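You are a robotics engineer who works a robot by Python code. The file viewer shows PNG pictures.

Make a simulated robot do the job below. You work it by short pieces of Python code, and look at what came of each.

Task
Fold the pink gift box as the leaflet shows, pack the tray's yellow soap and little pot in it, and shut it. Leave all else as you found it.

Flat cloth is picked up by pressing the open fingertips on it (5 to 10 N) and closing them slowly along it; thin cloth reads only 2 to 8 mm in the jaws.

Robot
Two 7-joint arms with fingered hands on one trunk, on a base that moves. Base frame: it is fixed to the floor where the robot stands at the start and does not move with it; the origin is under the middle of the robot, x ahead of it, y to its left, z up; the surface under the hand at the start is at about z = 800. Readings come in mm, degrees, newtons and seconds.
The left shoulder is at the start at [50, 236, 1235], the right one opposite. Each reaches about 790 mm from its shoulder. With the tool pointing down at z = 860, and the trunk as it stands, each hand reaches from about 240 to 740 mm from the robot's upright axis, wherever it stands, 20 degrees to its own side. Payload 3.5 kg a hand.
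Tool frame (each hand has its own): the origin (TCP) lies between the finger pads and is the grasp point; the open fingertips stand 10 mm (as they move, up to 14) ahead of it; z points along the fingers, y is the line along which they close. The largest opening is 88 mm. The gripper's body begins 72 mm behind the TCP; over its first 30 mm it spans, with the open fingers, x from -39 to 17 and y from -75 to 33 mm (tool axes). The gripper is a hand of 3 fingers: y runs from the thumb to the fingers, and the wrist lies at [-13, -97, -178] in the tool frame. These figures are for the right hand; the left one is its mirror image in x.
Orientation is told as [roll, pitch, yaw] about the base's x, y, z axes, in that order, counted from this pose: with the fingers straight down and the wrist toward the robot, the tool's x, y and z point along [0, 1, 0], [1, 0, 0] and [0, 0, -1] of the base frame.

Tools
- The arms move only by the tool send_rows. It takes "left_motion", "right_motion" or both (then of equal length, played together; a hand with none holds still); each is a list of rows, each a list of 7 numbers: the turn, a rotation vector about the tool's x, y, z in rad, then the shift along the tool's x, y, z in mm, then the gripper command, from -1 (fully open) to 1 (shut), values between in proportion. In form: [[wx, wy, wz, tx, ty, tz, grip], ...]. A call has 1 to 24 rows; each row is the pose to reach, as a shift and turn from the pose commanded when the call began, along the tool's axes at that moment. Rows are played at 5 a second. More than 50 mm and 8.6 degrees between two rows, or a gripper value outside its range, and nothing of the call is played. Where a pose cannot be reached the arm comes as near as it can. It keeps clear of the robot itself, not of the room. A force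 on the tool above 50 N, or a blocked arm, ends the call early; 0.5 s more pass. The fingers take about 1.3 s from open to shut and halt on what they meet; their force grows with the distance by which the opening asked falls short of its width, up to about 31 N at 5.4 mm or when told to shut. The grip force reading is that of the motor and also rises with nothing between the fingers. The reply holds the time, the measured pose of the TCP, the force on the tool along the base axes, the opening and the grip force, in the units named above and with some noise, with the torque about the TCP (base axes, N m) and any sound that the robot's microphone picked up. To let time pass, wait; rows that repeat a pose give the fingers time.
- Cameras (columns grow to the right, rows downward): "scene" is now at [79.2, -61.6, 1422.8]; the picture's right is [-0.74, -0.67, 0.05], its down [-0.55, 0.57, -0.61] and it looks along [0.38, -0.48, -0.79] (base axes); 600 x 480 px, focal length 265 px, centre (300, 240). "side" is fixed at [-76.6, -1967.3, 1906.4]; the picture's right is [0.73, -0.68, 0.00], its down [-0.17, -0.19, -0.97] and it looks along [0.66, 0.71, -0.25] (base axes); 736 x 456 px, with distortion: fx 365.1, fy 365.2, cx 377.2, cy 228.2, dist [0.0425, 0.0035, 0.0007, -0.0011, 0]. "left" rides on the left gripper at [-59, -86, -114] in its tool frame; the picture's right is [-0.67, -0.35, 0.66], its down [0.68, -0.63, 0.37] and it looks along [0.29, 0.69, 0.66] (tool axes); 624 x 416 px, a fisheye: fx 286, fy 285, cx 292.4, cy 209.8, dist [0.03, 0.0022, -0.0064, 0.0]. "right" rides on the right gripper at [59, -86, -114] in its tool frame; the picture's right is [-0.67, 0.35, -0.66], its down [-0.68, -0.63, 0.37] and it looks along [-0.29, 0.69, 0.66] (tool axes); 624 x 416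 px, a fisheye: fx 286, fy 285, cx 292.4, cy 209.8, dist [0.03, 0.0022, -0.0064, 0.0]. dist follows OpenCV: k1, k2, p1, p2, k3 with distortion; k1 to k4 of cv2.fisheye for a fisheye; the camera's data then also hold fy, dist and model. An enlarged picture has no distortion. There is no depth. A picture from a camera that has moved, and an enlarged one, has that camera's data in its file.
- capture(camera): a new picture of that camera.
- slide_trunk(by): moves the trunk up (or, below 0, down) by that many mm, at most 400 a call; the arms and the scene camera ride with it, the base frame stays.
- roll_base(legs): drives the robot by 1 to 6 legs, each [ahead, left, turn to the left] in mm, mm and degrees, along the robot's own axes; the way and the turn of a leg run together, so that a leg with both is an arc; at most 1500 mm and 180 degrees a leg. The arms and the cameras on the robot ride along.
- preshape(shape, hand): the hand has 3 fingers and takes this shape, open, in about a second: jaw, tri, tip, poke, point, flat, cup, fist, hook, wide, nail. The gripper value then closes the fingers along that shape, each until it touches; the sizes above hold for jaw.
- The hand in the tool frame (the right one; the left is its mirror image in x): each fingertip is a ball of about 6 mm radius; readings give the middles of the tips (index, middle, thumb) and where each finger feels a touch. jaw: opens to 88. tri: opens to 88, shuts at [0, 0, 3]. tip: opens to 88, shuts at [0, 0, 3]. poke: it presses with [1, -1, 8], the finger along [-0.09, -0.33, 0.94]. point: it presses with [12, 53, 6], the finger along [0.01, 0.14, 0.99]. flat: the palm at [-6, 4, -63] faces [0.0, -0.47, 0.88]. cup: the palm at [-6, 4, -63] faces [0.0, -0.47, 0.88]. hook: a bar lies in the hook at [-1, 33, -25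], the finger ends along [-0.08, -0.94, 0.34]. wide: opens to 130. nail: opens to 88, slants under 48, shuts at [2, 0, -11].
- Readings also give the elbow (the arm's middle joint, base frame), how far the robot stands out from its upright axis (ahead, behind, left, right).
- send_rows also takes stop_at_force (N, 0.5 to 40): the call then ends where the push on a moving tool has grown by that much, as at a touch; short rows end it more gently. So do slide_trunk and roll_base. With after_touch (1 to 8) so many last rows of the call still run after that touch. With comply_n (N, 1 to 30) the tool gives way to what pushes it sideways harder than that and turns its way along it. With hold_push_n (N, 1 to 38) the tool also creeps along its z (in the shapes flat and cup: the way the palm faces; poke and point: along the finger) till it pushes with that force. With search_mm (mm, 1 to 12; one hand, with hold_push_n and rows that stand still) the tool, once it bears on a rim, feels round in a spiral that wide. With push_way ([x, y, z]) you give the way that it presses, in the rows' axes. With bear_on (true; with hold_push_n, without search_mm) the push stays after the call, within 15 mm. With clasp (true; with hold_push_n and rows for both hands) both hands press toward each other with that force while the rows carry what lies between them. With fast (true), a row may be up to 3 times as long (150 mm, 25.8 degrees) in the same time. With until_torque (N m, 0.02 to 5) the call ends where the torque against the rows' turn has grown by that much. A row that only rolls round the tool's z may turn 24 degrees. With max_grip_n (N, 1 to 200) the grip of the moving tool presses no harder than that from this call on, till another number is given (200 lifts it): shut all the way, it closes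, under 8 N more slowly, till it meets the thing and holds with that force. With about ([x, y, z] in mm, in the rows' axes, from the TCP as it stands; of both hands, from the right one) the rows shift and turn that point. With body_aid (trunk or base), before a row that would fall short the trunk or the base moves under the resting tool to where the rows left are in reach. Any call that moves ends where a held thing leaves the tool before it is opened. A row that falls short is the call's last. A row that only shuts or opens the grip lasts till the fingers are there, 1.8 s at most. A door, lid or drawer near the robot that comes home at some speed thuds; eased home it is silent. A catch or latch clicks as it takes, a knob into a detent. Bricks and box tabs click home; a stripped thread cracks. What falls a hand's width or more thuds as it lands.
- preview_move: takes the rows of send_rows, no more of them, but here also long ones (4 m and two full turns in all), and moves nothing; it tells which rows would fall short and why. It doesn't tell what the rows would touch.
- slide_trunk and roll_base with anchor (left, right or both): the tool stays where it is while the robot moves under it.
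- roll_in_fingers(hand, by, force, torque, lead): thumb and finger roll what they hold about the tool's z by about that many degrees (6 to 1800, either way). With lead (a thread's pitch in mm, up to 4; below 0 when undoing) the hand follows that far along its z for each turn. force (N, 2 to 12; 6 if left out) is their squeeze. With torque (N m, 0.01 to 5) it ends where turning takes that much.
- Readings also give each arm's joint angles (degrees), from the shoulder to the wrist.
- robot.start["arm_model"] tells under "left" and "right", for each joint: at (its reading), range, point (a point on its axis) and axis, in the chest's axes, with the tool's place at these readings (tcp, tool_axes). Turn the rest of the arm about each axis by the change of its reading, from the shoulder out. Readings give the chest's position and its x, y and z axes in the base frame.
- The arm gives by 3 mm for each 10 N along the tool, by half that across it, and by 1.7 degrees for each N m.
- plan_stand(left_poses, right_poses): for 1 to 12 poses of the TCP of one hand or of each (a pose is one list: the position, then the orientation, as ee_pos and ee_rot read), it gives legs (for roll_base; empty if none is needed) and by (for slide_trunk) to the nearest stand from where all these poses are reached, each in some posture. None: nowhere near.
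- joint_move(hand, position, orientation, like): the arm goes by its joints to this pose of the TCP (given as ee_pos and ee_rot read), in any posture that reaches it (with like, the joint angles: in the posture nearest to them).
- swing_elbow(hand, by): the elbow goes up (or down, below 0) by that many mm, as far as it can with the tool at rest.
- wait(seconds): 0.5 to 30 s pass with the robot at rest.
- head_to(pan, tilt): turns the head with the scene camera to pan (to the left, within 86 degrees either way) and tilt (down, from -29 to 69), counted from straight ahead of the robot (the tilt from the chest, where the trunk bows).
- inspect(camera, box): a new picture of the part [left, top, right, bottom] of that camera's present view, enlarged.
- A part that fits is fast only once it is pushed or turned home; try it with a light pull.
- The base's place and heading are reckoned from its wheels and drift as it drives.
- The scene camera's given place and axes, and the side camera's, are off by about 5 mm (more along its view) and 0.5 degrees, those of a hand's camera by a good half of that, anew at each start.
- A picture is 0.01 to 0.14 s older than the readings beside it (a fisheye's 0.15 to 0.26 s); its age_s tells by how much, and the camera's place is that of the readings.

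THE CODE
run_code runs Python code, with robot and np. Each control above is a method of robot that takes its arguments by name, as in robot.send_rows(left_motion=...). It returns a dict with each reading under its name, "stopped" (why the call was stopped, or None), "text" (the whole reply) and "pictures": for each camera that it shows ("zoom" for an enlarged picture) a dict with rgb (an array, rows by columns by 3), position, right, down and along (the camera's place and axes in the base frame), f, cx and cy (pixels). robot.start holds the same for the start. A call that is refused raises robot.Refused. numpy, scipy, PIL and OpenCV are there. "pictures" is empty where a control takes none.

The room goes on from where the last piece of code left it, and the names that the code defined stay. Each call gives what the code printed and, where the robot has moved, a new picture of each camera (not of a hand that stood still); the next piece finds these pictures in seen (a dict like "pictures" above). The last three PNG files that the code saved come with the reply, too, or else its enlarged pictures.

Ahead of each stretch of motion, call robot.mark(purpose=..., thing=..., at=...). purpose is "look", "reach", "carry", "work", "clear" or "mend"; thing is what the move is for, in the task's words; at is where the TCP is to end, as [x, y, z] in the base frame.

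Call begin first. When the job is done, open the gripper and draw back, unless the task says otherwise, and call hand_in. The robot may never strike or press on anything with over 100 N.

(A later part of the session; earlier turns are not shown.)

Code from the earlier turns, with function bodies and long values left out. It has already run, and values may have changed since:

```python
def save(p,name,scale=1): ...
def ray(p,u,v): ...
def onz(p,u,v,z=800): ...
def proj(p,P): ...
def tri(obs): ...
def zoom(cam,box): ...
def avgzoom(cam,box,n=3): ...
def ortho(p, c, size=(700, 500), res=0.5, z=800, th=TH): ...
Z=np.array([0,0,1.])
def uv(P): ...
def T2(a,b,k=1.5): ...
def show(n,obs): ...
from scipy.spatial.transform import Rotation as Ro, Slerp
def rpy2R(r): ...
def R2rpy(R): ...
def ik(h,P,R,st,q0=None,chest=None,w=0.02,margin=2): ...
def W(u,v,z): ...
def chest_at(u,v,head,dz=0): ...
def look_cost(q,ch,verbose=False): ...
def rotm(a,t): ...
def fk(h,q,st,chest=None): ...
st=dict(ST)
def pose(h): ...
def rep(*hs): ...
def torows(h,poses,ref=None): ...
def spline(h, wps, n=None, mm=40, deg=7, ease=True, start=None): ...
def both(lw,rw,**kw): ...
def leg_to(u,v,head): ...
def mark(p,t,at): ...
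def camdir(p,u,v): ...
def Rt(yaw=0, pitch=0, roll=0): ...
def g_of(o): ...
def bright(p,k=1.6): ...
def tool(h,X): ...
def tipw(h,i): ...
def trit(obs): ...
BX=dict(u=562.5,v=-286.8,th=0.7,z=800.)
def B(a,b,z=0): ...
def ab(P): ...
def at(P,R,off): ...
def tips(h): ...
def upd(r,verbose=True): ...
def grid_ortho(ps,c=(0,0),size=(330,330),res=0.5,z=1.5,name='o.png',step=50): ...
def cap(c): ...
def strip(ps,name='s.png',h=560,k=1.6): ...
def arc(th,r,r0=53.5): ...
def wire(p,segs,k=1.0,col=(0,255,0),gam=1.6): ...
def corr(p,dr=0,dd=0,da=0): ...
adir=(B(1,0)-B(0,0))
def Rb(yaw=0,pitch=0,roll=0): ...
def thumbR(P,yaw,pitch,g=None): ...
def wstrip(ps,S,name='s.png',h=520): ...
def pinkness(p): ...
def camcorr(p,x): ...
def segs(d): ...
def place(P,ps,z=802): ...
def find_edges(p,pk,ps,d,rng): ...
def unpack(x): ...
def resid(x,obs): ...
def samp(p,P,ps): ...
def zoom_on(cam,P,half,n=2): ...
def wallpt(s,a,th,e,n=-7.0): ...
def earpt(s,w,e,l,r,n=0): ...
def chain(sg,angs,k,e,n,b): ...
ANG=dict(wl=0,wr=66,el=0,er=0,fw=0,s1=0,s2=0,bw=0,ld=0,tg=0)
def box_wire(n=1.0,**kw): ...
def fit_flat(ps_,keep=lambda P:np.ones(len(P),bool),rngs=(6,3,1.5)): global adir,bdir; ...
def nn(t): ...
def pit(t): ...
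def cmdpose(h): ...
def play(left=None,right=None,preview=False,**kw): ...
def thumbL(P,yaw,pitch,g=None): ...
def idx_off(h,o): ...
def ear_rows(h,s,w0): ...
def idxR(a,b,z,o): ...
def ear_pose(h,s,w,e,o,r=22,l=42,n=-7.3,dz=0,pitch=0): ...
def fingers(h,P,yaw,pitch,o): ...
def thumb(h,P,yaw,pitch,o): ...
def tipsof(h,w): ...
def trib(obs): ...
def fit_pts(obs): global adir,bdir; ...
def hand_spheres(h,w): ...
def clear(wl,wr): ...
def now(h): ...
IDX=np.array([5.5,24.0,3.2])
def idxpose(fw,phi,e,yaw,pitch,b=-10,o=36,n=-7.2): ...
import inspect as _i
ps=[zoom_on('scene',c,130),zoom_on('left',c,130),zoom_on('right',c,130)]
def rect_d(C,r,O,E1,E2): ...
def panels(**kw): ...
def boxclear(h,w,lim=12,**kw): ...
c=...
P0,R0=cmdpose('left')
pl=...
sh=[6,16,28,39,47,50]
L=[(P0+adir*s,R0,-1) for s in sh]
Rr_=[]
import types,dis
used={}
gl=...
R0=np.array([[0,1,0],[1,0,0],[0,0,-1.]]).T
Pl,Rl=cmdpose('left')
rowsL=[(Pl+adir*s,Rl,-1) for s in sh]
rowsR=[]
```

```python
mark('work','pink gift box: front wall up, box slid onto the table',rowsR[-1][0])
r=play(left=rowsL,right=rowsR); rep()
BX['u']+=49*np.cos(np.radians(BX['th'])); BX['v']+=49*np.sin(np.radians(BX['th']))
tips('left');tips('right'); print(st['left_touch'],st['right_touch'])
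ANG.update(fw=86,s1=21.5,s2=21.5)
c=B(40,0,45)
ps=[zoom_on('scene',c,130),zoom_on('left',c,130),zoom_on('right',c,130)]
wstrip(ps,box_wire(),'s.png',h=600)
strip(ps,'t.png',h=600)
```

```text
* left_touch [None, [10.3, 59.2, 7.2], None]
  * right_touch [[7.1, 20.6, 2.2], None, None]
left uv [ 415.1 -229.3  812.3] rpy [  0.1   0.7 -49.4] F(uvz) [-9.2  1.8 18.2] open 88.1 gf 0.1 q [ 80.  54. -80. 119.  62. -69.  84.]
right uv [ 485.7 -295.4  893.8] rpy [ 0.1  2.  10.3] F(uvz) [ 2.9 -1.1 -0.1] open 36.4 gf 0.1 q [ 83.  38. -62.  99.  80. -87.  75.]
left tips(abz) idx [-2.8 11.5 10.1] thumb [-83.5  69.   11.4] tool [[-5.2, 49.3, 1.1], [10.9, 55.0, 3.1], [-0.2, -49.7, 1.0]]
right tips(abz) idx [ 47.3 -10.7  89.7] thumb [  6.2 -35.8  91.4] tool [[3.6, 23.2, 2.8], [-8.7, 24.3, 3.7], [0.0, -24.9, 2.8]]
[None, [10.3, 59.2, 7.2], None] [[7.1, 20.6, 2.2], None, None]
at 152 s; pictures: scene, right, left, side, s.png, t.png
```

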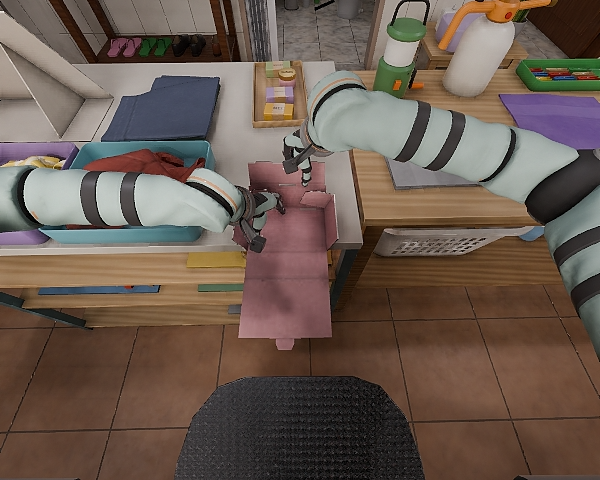

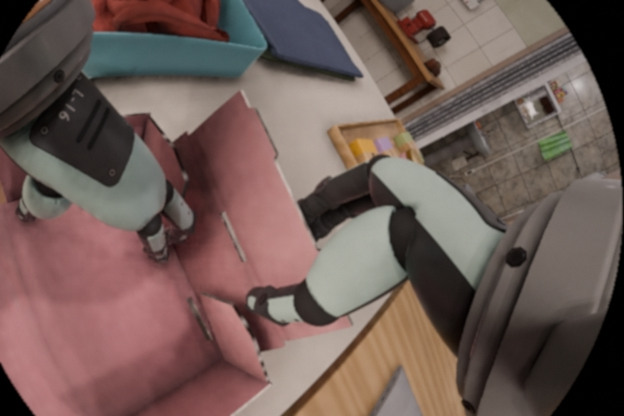

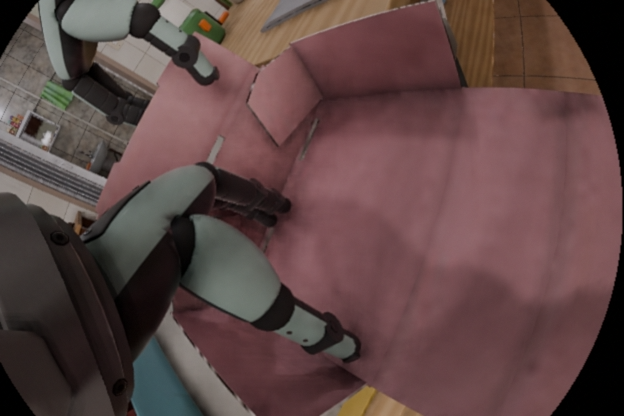

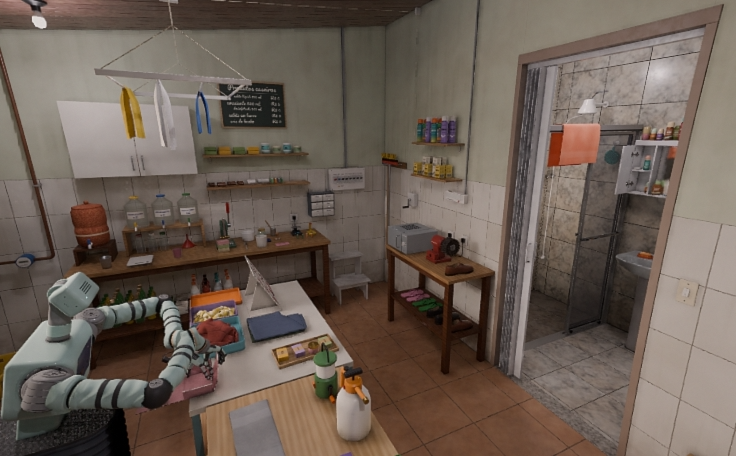

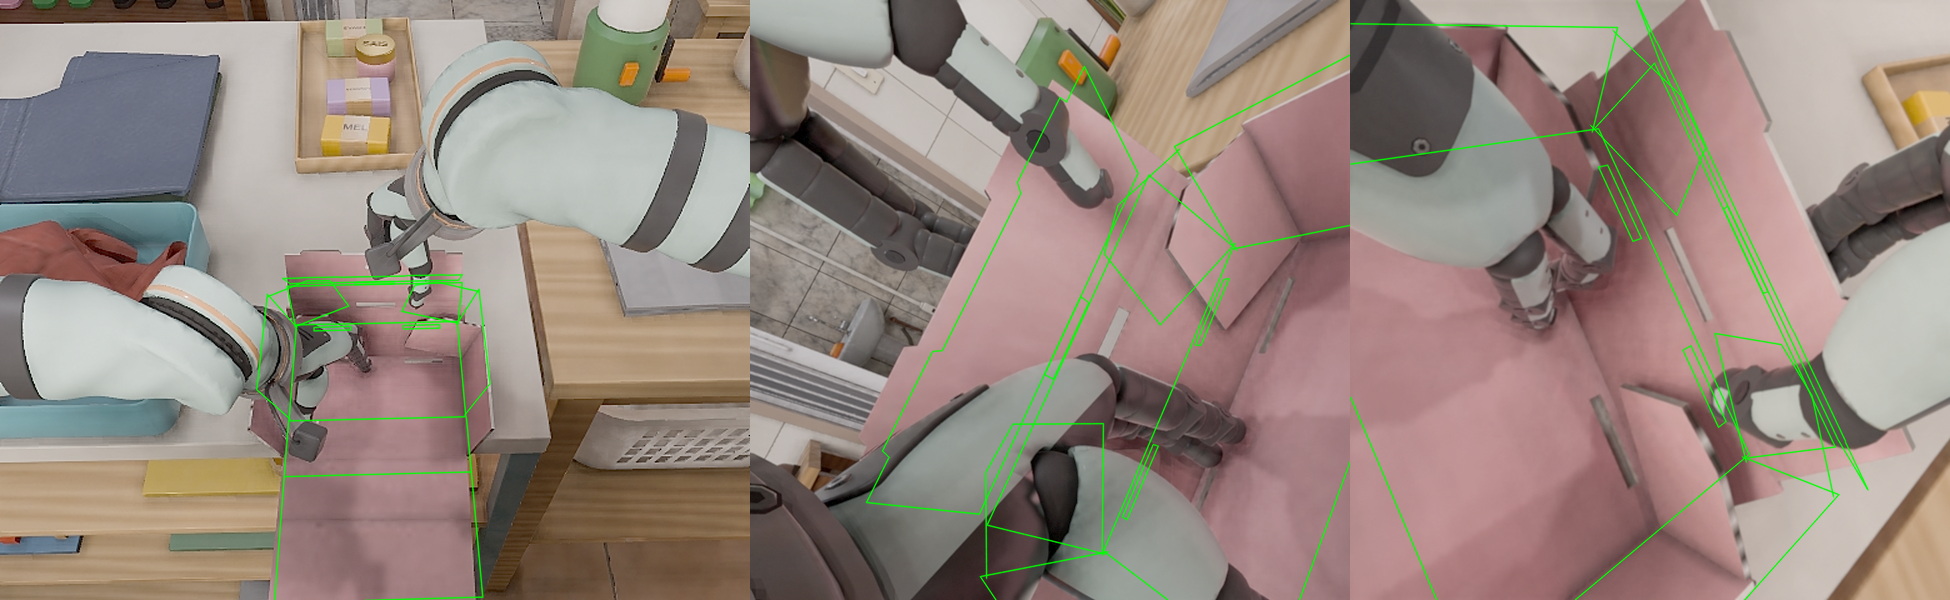

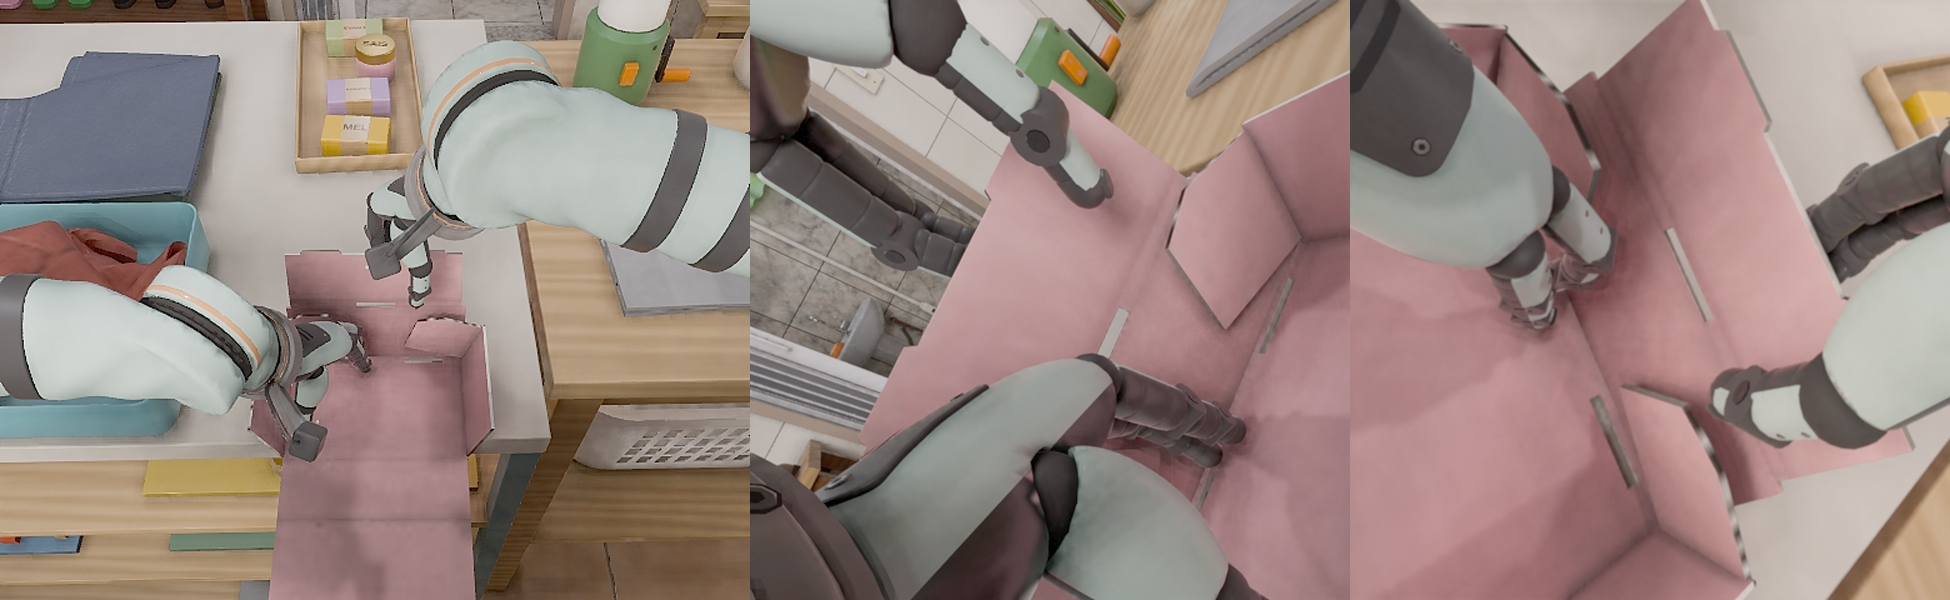

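```python
BX.update(u=416,v=-271.7)
ANG.update(fw=60,s1=17,s2=17)
p1=zoom_on('scene',B(-90,0,0),210); print(p1['rgb'].shape)
wstrip([p1],box_wire(),'s.png',h=960)
strip([p1],'t.png',h=960)
```

```text
(480, 600, 3)
at 152 s; pictures: s.png, t.png
```

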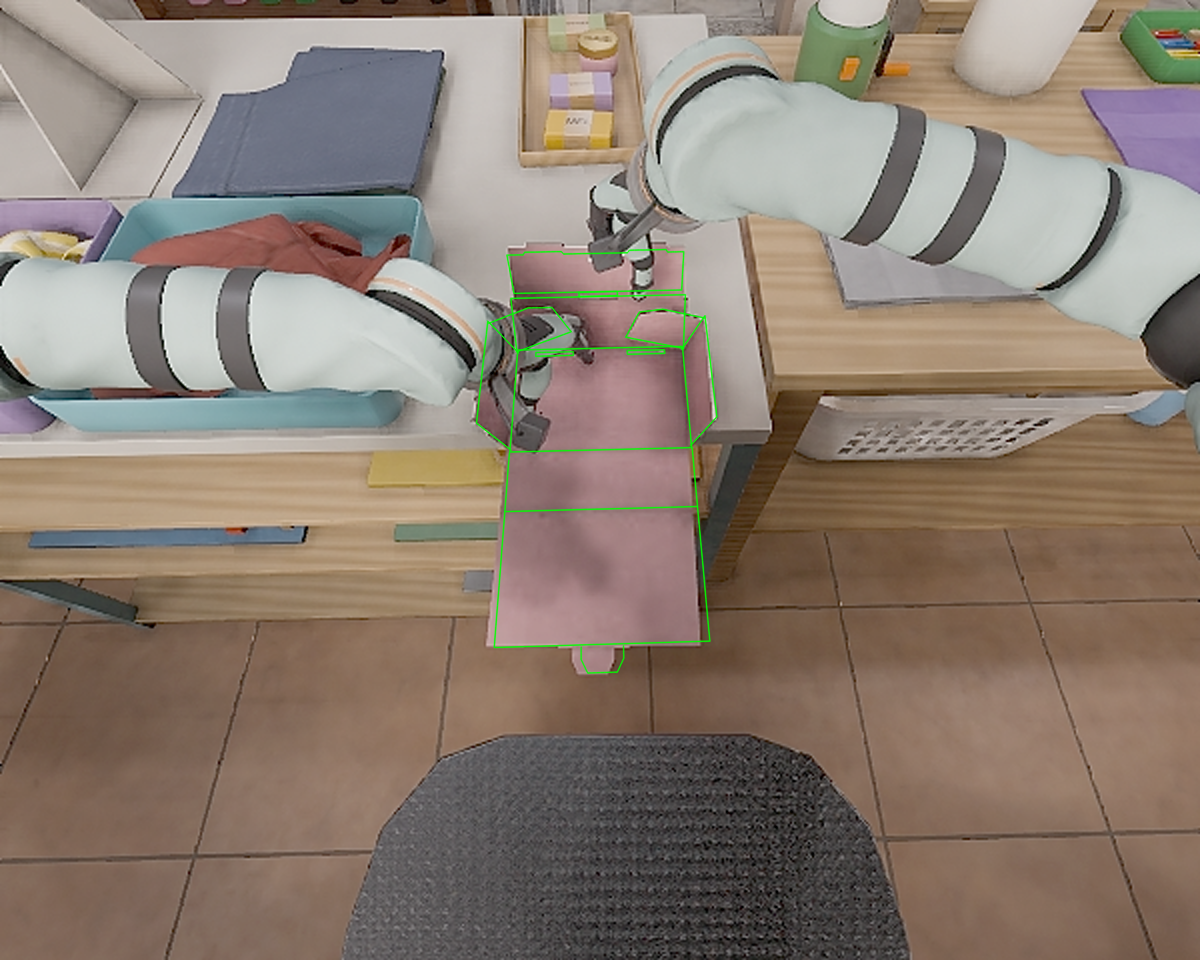

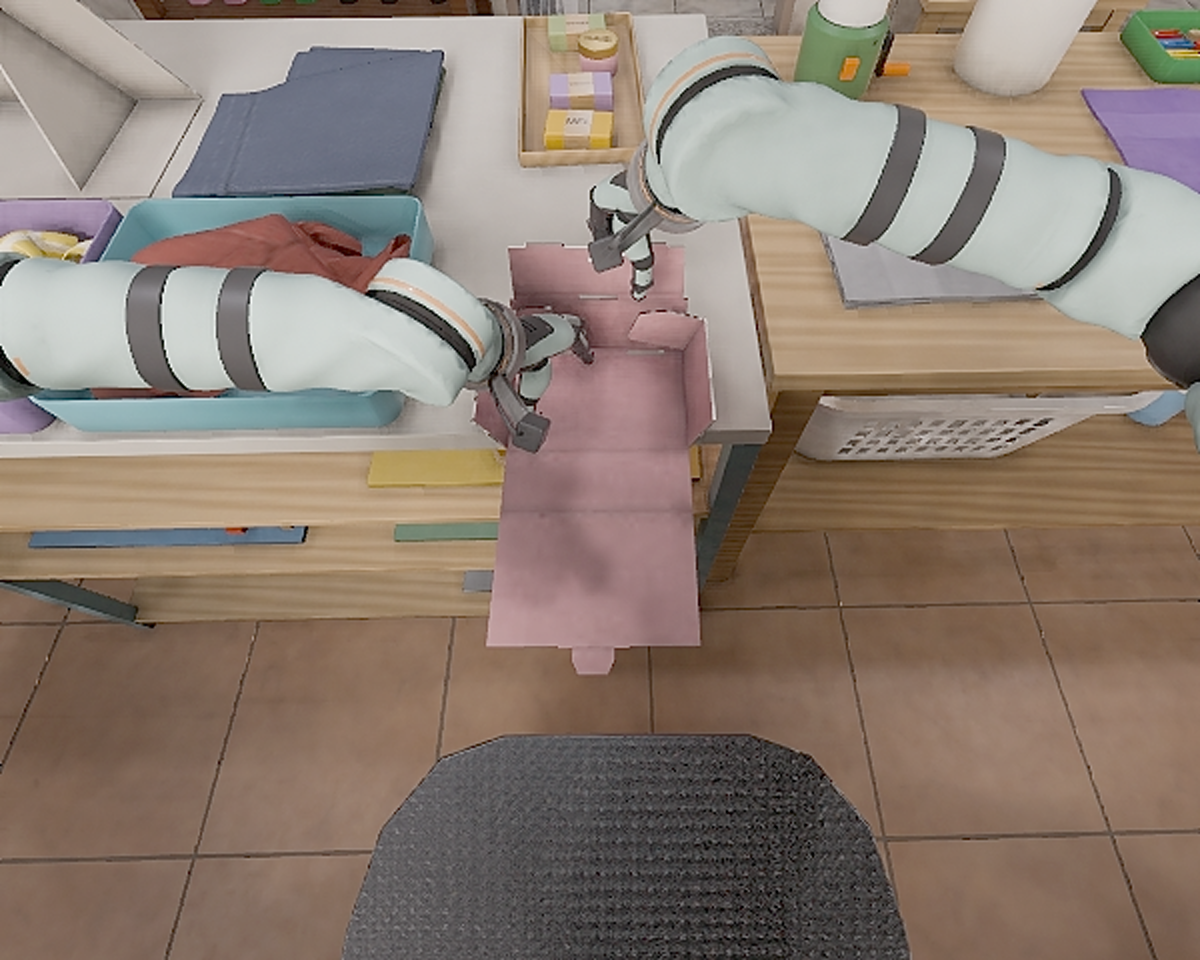

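```python
def px(p,x,y,h=960,off=0): k=h/p['rgb'].shape[0]; return ((x-off+0.5)/k-0.5,(y+0.5)/k-0.5)
pr=ps[2]; pll=ps[1]
obs=[(p1,px(p1,486.5,646),(-222.9,81.7,2)),(p1,px(p1,700.5,644.5),(-222.9,-81.7,2)),
     (pr,px(pr,1596,399,600,1350),(50.4,-26.5,2)),(pr,px(pr,1633,487,600,1350),(50.4,-63.3,2)),
     (pll,px(pll,1289,279,600,750),(50.4,-63.3,2)),(pll,px(pll,1263,351,600,750),(50.4,-26.5,2))]
print([p['rgb'].shape for p in ps])
fit_pts(obs)
tips('left');tips('right')
c=B(40,0,45)
ps=[zoom_on('scene',c,110),zoom_on('left',c,110),zoom_on('right',c,110)]
wstrip(ps,box_wire(),'s.png',h=600)
C_,r_=hand_spheres('left',now('left')); print([ab(x).round(0) for x in C_[[21,24,28,31,17]]])
```

```text
[(480, 600, 3), (624, 624, 3), (624, 624, 3)]
pose [ 414.  -269.7   -0.6] 3.1
left tips(abz) idx [40.  10.3 10.1] thumb [-41.8  66.2  11.4] tool [[-5.2, 49.3, 1.1], [10.9, 55.0, 3.1], [-0.2, -49.7, 1.0]]
right tips(abz) idx [ 90.6 -10.8  89.7] thumb [ 49.9 -36.8  91.4] tool [[3.6, 23.2, 2.8], [-8.7, 24.3, 3.7], [0.0, -24.9, 2.8]]
[array([34., 10., 43.]), array([40., 10.,  8.]), array([43., 25., 43.]), array([48., 23.,  8.]), array([-42.,  66.,  10.])]
at 152 s; pictures: s.png
```

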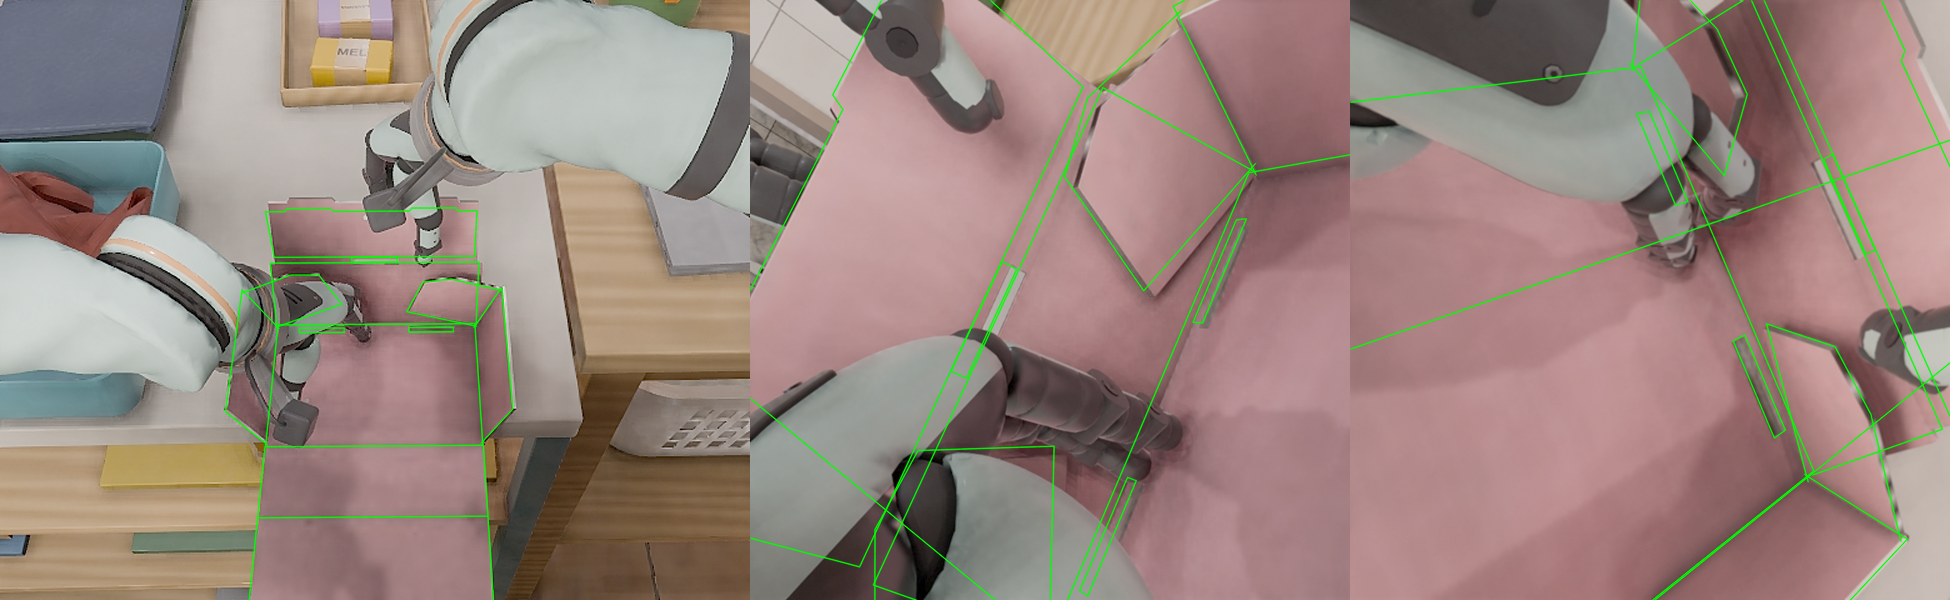

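```python
Pl,Rl=cmdpose('left')
sh=[4,13,26,40,51,55]
pl=[(56,31,35,25,-5),(50,28,35.5,22,-9),(44,25,36,19,-13),(39,22,36.5,16,-17),(36,20,37,14,-19),(35,19.5,37,13,-20)]
rowsL=[(Pl+adir*s+Z*z,Rl,-1) for s,z in zip(sh,[0.3,0.8,1.3,1.8,2,2])]
rowsR=[]
for p,s in zip(pl,sh):
    w=idxpose(*p,b=-10,n=-7.8,o=36); print(p,tipsof('right',w)[0].round(0),boxclear('right',w,fw=p[0],s1=p[1]/2,s2=p[1]/2)); rowsR.append((w[0]+adir*s,w[1],w[2]))
print([clear(a,b) for a,b in zip(rowsL,rowsR)])
print(np.round(torows('right',rowsR,cmdpose('right')),2))
t=play(left=rowsL,right=rowsR,preview=True)
```

```text
(56, 31, 35, 25, -5) [100. -15.  86.] {'inner': (-0.7, 24), 'tabR': (12.0, 30)}
(50, 28, 35.5, 22, -9) [110. -15.  81.] {'inner': (-0.7, 24), 'tabR': (9.9, 30)}
(44, 25, 36, 19, -13) [120. -15.  74.] {'inner': (-0.8, 24), 'tabR': (7.8, 30)}
(39, 22, 36.5, 16, -17) [127. -15.  68.] {'inner': (-0.8, 24), 'tabR': (6.0, 30)}
(36, 20, 37, 14, -19) [132. -15.  63.] {'inner': (-0.9, 24), 'tabR': (4.8, 30)}
(35, 19.5, 37, 13, -20) [133. -15.  62.] {'inner': (-0.9, 24), 'tabR': (4.4, 30)}
[(47, 18, 17), (51, 18, 17), (54, 19, 17), (56, 19, 17), (58, 19, 17), (59, 19, 17)]
[[  0.1   0.    0.1  -5.2  10.4   1.1   0.2]
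 [  0.1   0.    0.1 -13.2  28.    4.    0.2]
 [  0.2   0.    0.2 -22.9  48.8   8.2   0.2]
 [  0.3   0.    0.2 -32.1  68.9  12.5   0.2]
 [  0.3   0.1   0.2 -38.8  83.2  15.6   0.2]
 [  0.3   0.1   0.3 -41.   88.1  16.6   0.2]]
every row is in reach
at 152 s; pictures: scene, side
```

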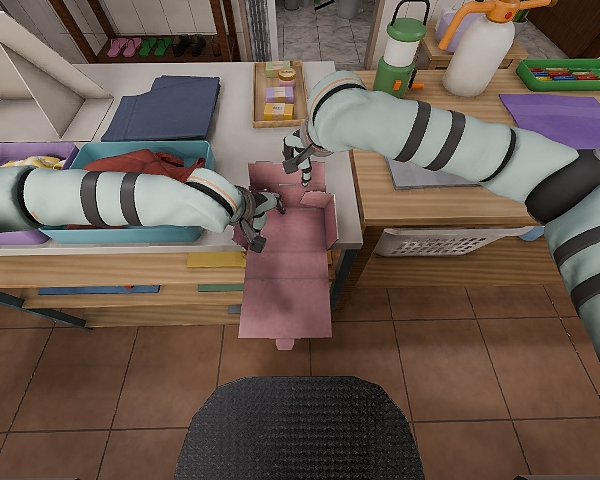

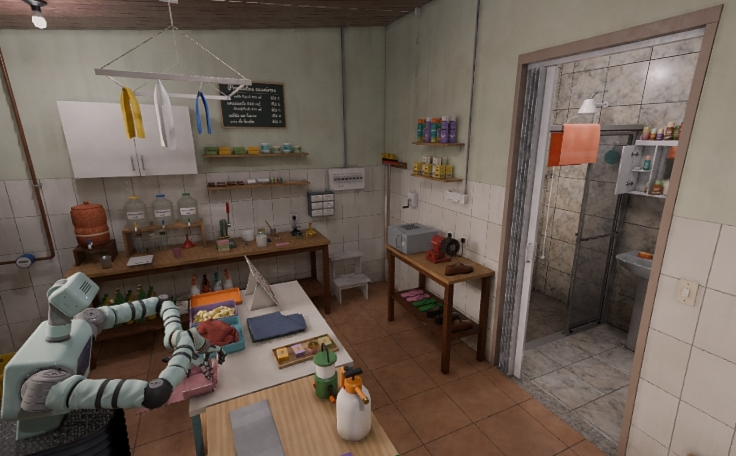

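```python
mark('mend','pink gift box: push it further onto the table',rowsL[-1][0])
r=play(left=rowsL,right=rowsR); rep()
BX['u']+=55*np.cos(np.radians(BX['th'])); BX['v']+=55*np.sin(np.radians(BX['th']))
tips('left');tips('right')
ANG.update(fw=35,s1=10,s2=10)
c=B(40,0,30)
ps=[zoom_on('scene',c,130),zoom_on('left',c,130),zoom_on('right',c,130)]
p1=zoom_on('scene',B(-60,0,0),110)
wstrip(ps,box_wire(),'s.png',h=600)
wstrip([p1],box_wire(),'t.png',h=960)
```

```text
* left_touch [None, [7.6, 55.1, 7.4], None]
  * right_touch [[7.8, 25.0, -11.2], None, None]
left uv [ 471.5 -231.4  812. ] rpy [  0.    1.1 -49.5] F(uvz) [-3.8  0.7 14.6] open 88.1 gf 0.0 q [ 82.  51. -80. 106.  67. -62.  72.]
right uv [ 581.4 -291.4  873.5] rpy [ 0.3 20.3 -4.6] F(uvz) [0.2 1.1 0.2] open 36.2 gf 0.0 q [ 95.  15. -61.  40.  95. -93.  58.]
left tips(abz) idx [41.4  8.7  9.5] thumb [-40.4  64.7  11.5] tool [[-5.2, 49.3, 1.1], [9.7, 52.5, 2.4], [-0.2, -49.7, 1.0]]
right tips(abz) idx [132.1  -9.3  62.2] thumb [ 89.  -25.6  79. ] tool [[5.8, 23.8, 2.7], [-8.7, 24.3, 3.7], [0.0, -24.9, 2.8]]
at 153 s; pictures: scene, right, left, side, s.png, t.png
```

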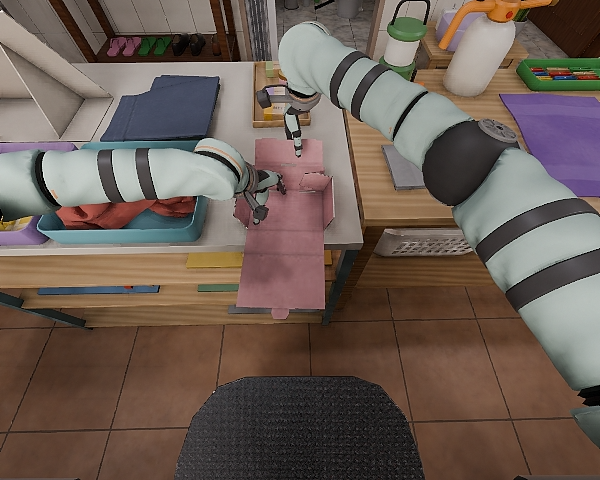

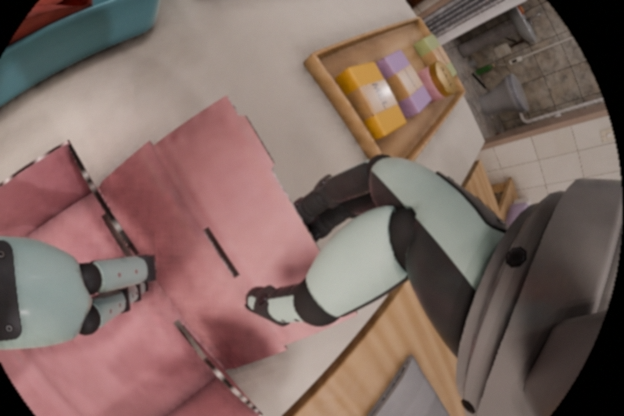

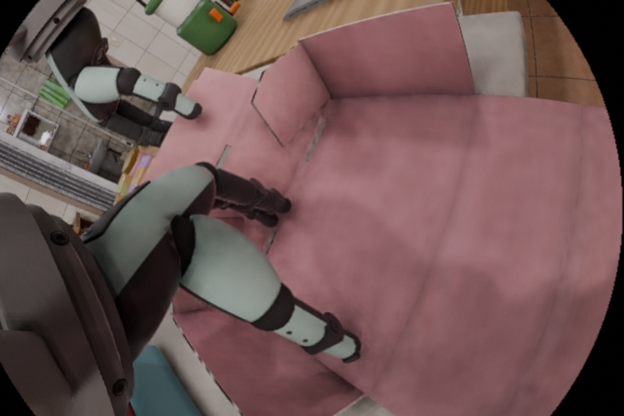

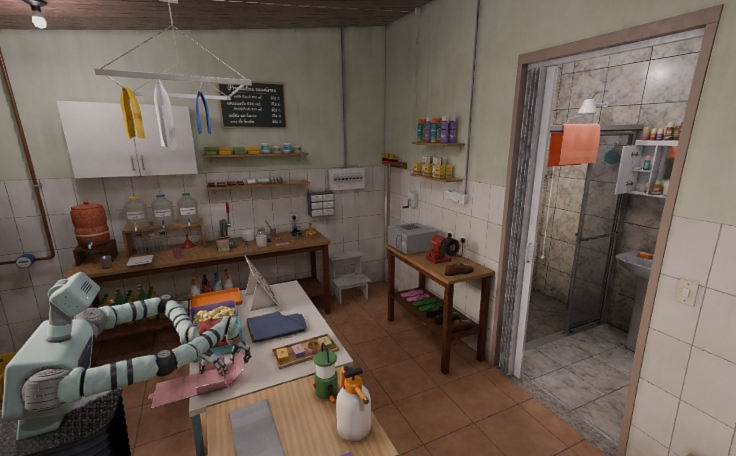

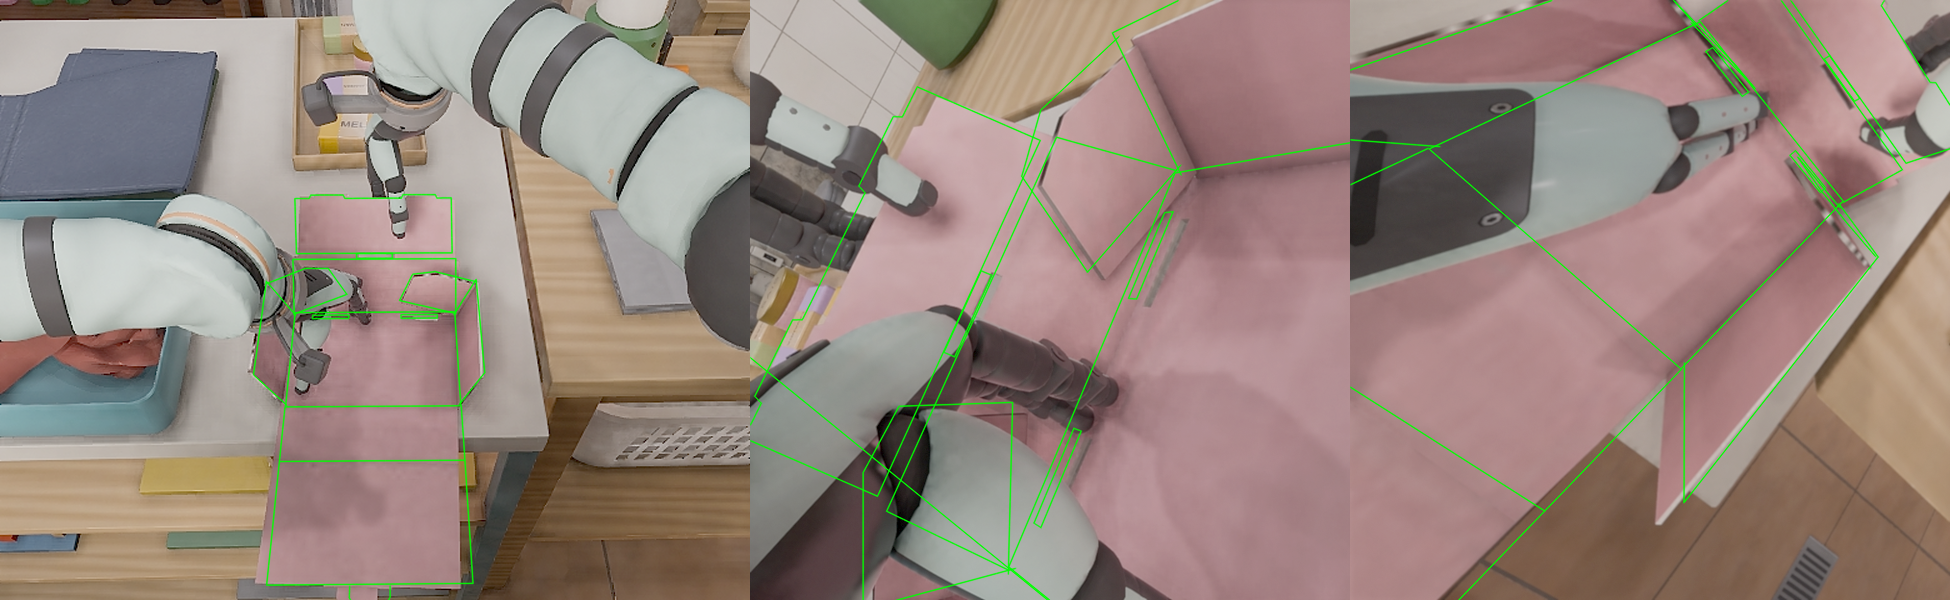

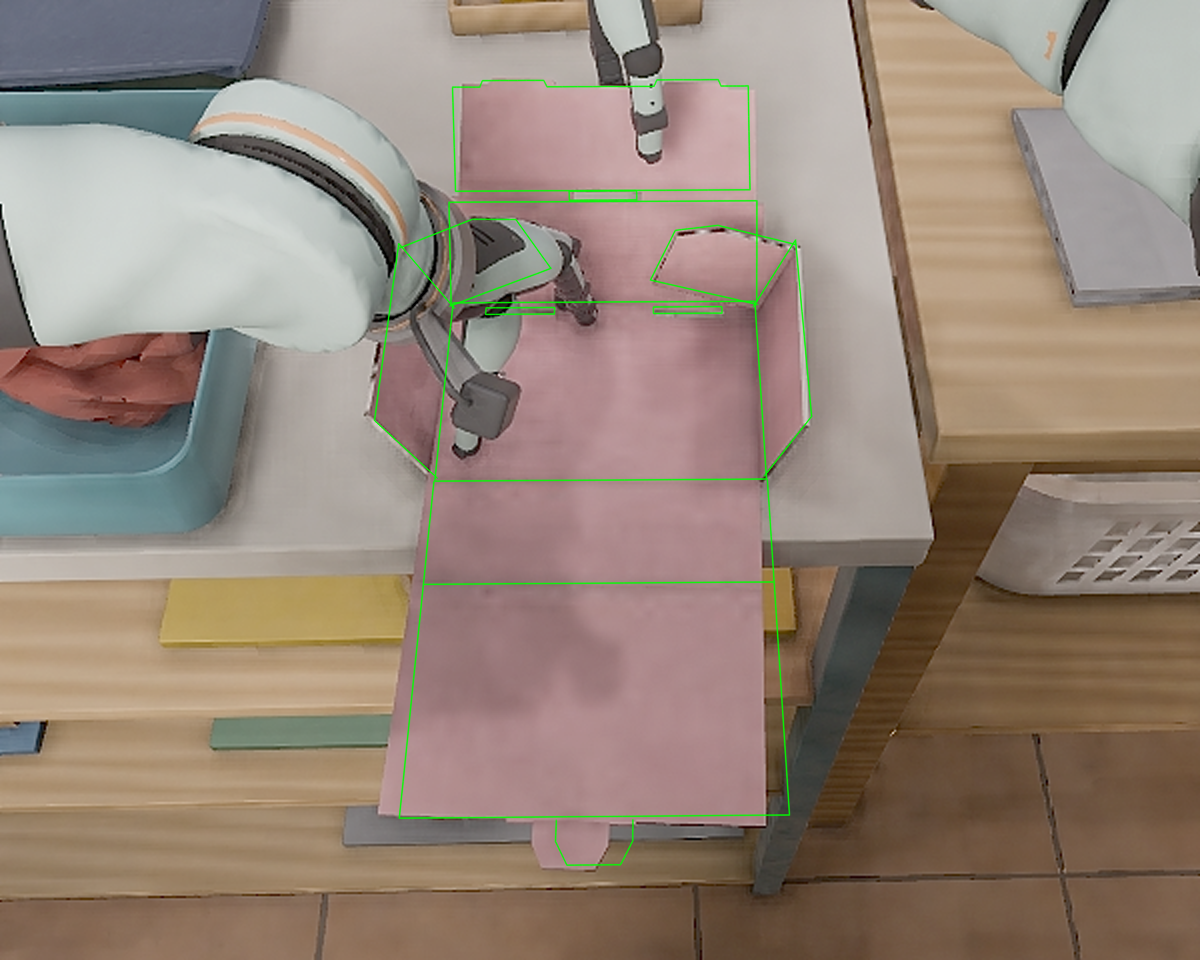

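```python
pr=ps[2]; pll=ps[1]
obs=[(p1,px(p1,378.5,813),(-222.9,81.7,2)),(p1,px(p1,766.5,824.5),(-222.9,-81.7,2)),(p1,px(p1,656,312),(50.4,-26.5,2)),(p1,px(p1,722,313),(50.4,-63.3,2)),
     (pll,px(pll,1184,220,600,750),(50.4,-63.3,2)),(pll,px(pll,1149,304,600,750),(50.4,-26.5,2))]
fit_pts(obs); tips('left'); tips('right')
wstrip(ps,box_wire(),'s.png',h=600)
MIDL=np.array([9.3,50.3,4.3])
pl=[(42,23,37,15,-17),(52,28,36,18,-14),(63,33,35,21,-11),(74,37,34,24,-7),(84,42,33,27,-3),(89,50,32.3,29,1),(90,62,31.5,31,4),(90,75,31,32,8),(90,90,30,33,12),(90,100,29.5,34,15)]
for a_,b_,yw in[(-14,12,-36),(-14,18,-36),(-16,10,-40)]:
    Rl=Rb(yw,-2); wl=(at(B(a_,b_,9),Rl,MIDL),Rl,-1); print(a_,b_,yw)
    for p in pl[4:]:
        w=idxpose(*p,b=-9,n=-7.8,o=36); kw=dict(fw=p[0],s1=p[1]/2,s2=p[1]/2)
        print('  ',p,[t.round(0) for t in tipsof('right',w)],clear(wl,w),'R',boxclear('right',w,6,**kw),'L',boxclear('left',wl,6,**kw))
```

```text
pose [ 466.6 -268.5   -2.6] 4.1
left tips(abz) idx [43.5  8.5  9.5] thumb [-40.2  61.6  11.5] tool [[-5.2, 49.3, 1.1], [9.7, 52.5, 2.4], [-0.2, -49.7, 1.0]]
right tips(abz) idx [134.8  -6.5  62.2] thumb [ 92.2 -24.2  79. ] tool [[5.8, 23.8, 2.7], [-8.7, 24.3, 3.7], [0.0, -24.9, 2.8]]
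-14 12 -36
   (84, 42, 33, 27, -3) [array([ 49., -14.,  92.]), array([  7., -36.,  96.])] (51, 18, 17) R {'inner': (-0.5, 24)} L {'floor': (0.9, 24), 'back': (5.5, 17)}
   (89, 50, 32.3, 29, 1) [array([ 38., -14.,  87.]), array([ -4., -37.,  88.])] (42, 19, 17) R {'inner': (-0.4, 24)} L {'floor': (0.9, 24), 'back': (5.5, 17)}
   (90, 62, 31.5, 31, 4) [array([ 31., -14.,  82.]), array([ -9., -38.,  80.])] (37, 19, 17) R {'inner': (-0.4, 24)} L {'floor': (0.9, 24), 'back': (5.5, 17)}
   (90, 75, 31, 32, 8) [array([ 27., -14.,  75.]), array([-13., -39.,  70.])] (33, 19, 17) R {'inner': (-0.4, 24), 'tabR': (4.3, 17)} L {'floor': (0.9, 24), 'back': (5.5, 17)}
   (90, 90, 30, 33, 12) [array([ 25., -14.,  67.]), array([-15., -39.,  58.])] (29, 20, 17) R {'inner': (-0.4, 24), 'tabR': (2.9, 17)} L {'floor': (0.9, 24), 'back': (5.5, 17)}
   (90, 100, 29.5, 34, 15) [array([ 24., -14.,  61.]), array([-14., -40.,  50.])] (28, 20, 17) R {'inner': (-1.8, 31), 'tabR': (3.2, 17)} L {'floor': (0.9, 24), 'back': (5.5, 17)}
-14 18 -36
   (84, 42, 33, 27, -3) [array([ 49., -14.,  92.]), array([  7., -36.,  96.])] (54, 19, 17) R {'inner': (-0.5, 24)} L {'floor': (0.9, 24), 'back': (5.5, 17)}
   (89, 50, 32.3, 29, 1) [array([ 38., -14.,  87.]), array([ -4., -37.,  88.])] (46, 19, 17) R {'inner': (-0.4, 24)} L {'floor': (0.9, 24), 'back': (5.5, 17)}
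   (90, 62, 31.5, 31, 4) [array([ 31., -14.,  82.]), array([ -9., -38.,  80.])] (42, 19, 17) R {'inner': (-0.4, 24)} L {'floor': (0.9, 24), 'back': (5.5, 17)}
   (90, 75, 31, 32, 8) [array([ 27., -14.,  75.]), array([-13., -39.,  70.])] (38, 19, 17) R {'inner': (-0.4, 24), 'tabR': (4.3, 17)} L {'floor': (0.9, 24), 'back': (5.5, 17)}
   (90, 90, 30, 33, 12) [array([ 25., -14.,  67.]), array([-15., -39.,  58.])] (34, 20, 17) R {'inner': (-0.4, 24), 'tabR': (2.9, 17)} L {'floor': (0.9, 24), 'back': (5.5, 17)}
   (90, 100, 29.5, 34, 15) [array([ 24., -14.,  61.]), array([-14., -40.,  50.])] (33, 20, 17) R {'inner': (-1.8, 31), 'tabR': (3.2, 17)} L {'floor': (0.9, 24), 'back': (5.5, 17)}
-16 10 -40
   (84, 42, 33, 27, -3) [array([ 49., -14.,  92.]), array([  7., -36.,  96.])] (52, 19, 17) R {'inner': (-0.5, 24)} L {'floor': (0.9, 24), 'back': (5.5, 17)}
   (89, 50, 32.3, 29, 1) [array([ 38., -14.,  87.]), array([ -4., -37.,  88.])] (43, 19, 17) R {'inner': (-0.4, 24)} L {'floor': (0.9, 24), 'back': (5.5, 17)}
   (90, 62, 31.5, 31, 4) [array([ 31., -14.,  82.]), array([ -9., -38.,  80.])] (37, 19, 17) R {'inner': (-0.4, 24)} L {'floor': (0.9, 24), 'back': (5.5, 17)}
   (90, 75, 31, 32, 8) [array([ 27., -14.,  75.]), array([-13., -39.,  70.])] (34, 20, 17) R {'inner': (-0.4, 24), 'tabR': (4.3, 17)} L {'floor': (0.9, 24), 'back': (5.5, 17)}
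   (90, 90, 30, 33, 12) [array([ 25., -14.,  67.]), array([-15., -39.,  58.])] (29, 20, 17) R {'inner': (-0.4, 24), 'tabR': (2.9, 17)} L {'floor': (0.9, 24), 'back': (5.5, 17)}
   (90, 100, 29.5, 34, 15) [array([ 24., -14.,  61.]), array([-14., -40.,  50.])] (28, 20, 17) R {'inner': (-1.8, 31), 'tabR': (3.2, 17)} L {'floor': (0.9, 24), 'back': (5.5, 17)}
at 153 s; pictures: s.png
```

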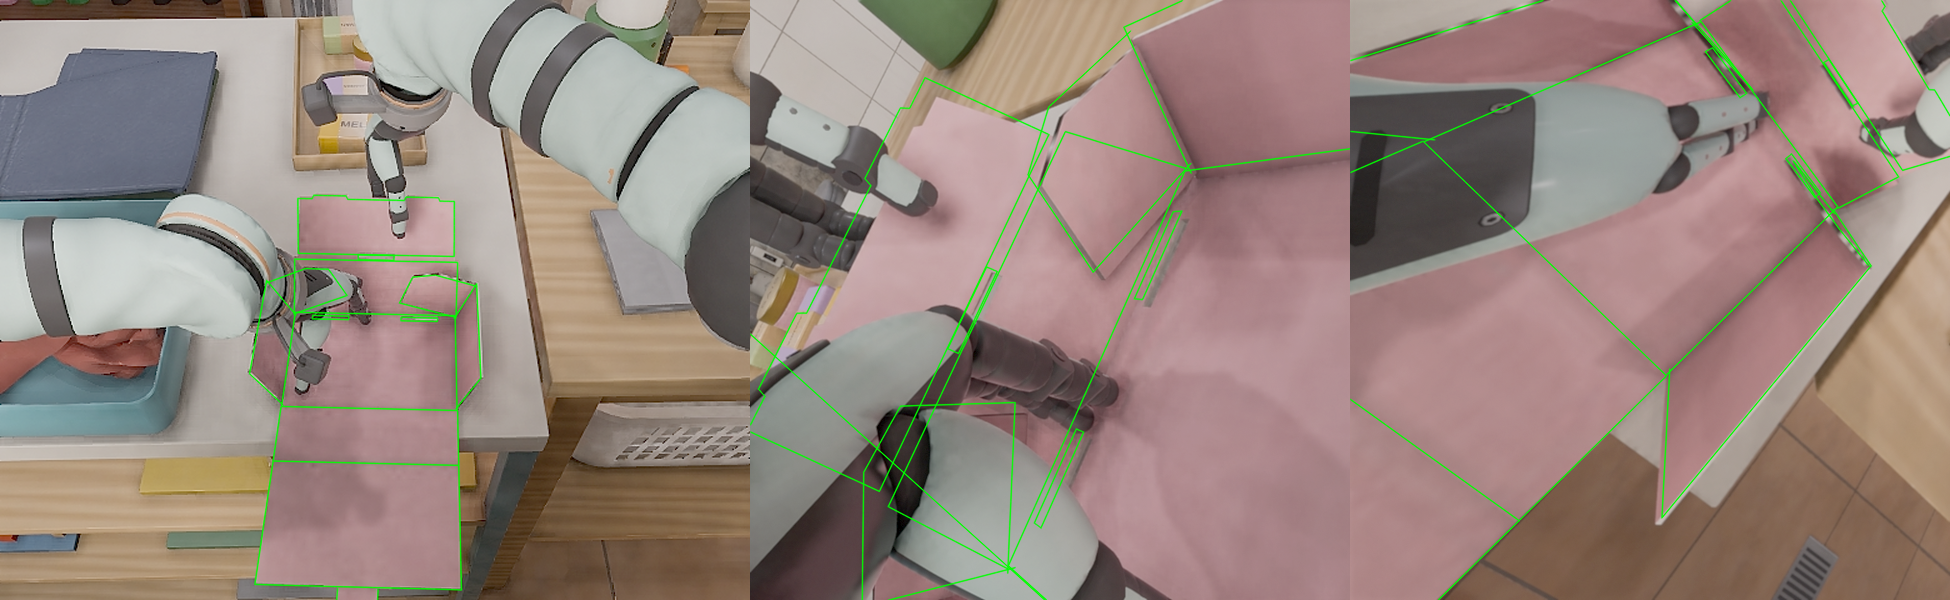

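```python
Pl,Rl=cmdpose('left'); Pm=pose('left')[0]
Rl2=Rb(-32,-1.5)@Ro.from_euler('y',0,degrees=True).as_matrix()
print(R2rpy(Rl),R2rpy(Rl2))
Rl2=Rl
tgt=at(B(-14,14,9),Rl2,MIDL); tgt[2]=Pm[2]
d=tgt-Pm; print(uv(Pm),d.round(1),Pl[2])
rowsL=[(np.r_[(Pm+d*f)[:2],z],Rl2,-1) for f,z in[(0.03,817),(0.3,824),(0.72,823),(0.97,817),(1,811),(1,807.8)]]
rowsR=[now('right')]*6
pl=[(40,22,37.5,14,-18),(50,27,36.5,17,-15),(62,32,35.3,20,-11),(74,37,34,24,-7),(83,42,33,27,-3),(88,48,32.3,29,0),(89,52,32,29.5,1.5)]
rowsR+=[idxpose(*p,b=-8,n=-7.8,o=36) for p in pl]
print(np.round(torows('right',rowsR,cmdpose('right')),1)[[0,6,7,-1]])
t=play(left=rowsL,right=rowsR,preview=True)
if 'every row' in t:
    mark('work','pink gift box: hold the floor, front wall up',rowsR[-1][0])
    r=play(left=rowsL,right=rowsR); rep(); tips('left'); tips('right')
    ANG.update(fw=89,s1=26,s2=26)
    c=B(40,0,45)
    ps=[zoom_on('scene',c,110),zoom_on('left',c,110),zoom_on('right',c,110)]
    wstrip(ps,box_wire(),'s.png',h=600); strip(ps,'t.png',h=600)
```

```text
[  0.2   0.8 -49.2] [  0.    1.5 -52. ]
[ 471.5 -231.4  812. ] [-64.   15.9   0. ] 809.4804781605403
[[  0.    0.    0.    0.    0.    0.    0.2]
 [ -0.    0.    0.    1.8 -11.6  -3.2   0.2]
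 [ -0.1  -0.   -0.    5.  -30.3  -7.5   0.2]
 [ -0.4  -0.   -0.2  19.5 -96.9  19.1   0.2]]
every row is in reach
  * left_touch [None, [6.7, 53.3, 9.4], None]
  * right_touch [[7.3, 20.6, 5.1], None, None]
left uv [ 406.6 -234.   812.6] rpy [  0.5   0.3 -48.5] F(uvz) [ 0.6  4.1 17.8] open 88.1 gf 0.2 q [ 81.  54. -81. 121.  61. -72.  88.]
right uv [ 481.6 -293.7  891.1] rpy [-0.2 -2.   9.4] F(uvz) [ 2.1 -0.1  2.3] open 35.7 gf 0.0 q [ 83.  40. -64. 104.  74. -85.  79.]
left tips(abz) idx [-20.7   3.6  10.7] thumb [-105.3   55.3   11.4] tool [[-5.2, 49.3, 1.1], [9.0, 51.0, 3.1], [-0.2, -49.7, 1.0]]
right tips(abz) idx [34.4 -8.4 87.9] thumb [ -5.6 -36.7  86.9] tool [[5.1, 23.8, 3.5], [-8.7, 24.3, 3.7], [0.0, -24.9, 2.8]]
at 157 s; pictures: scene, right, left, side, s.png, t.png
```

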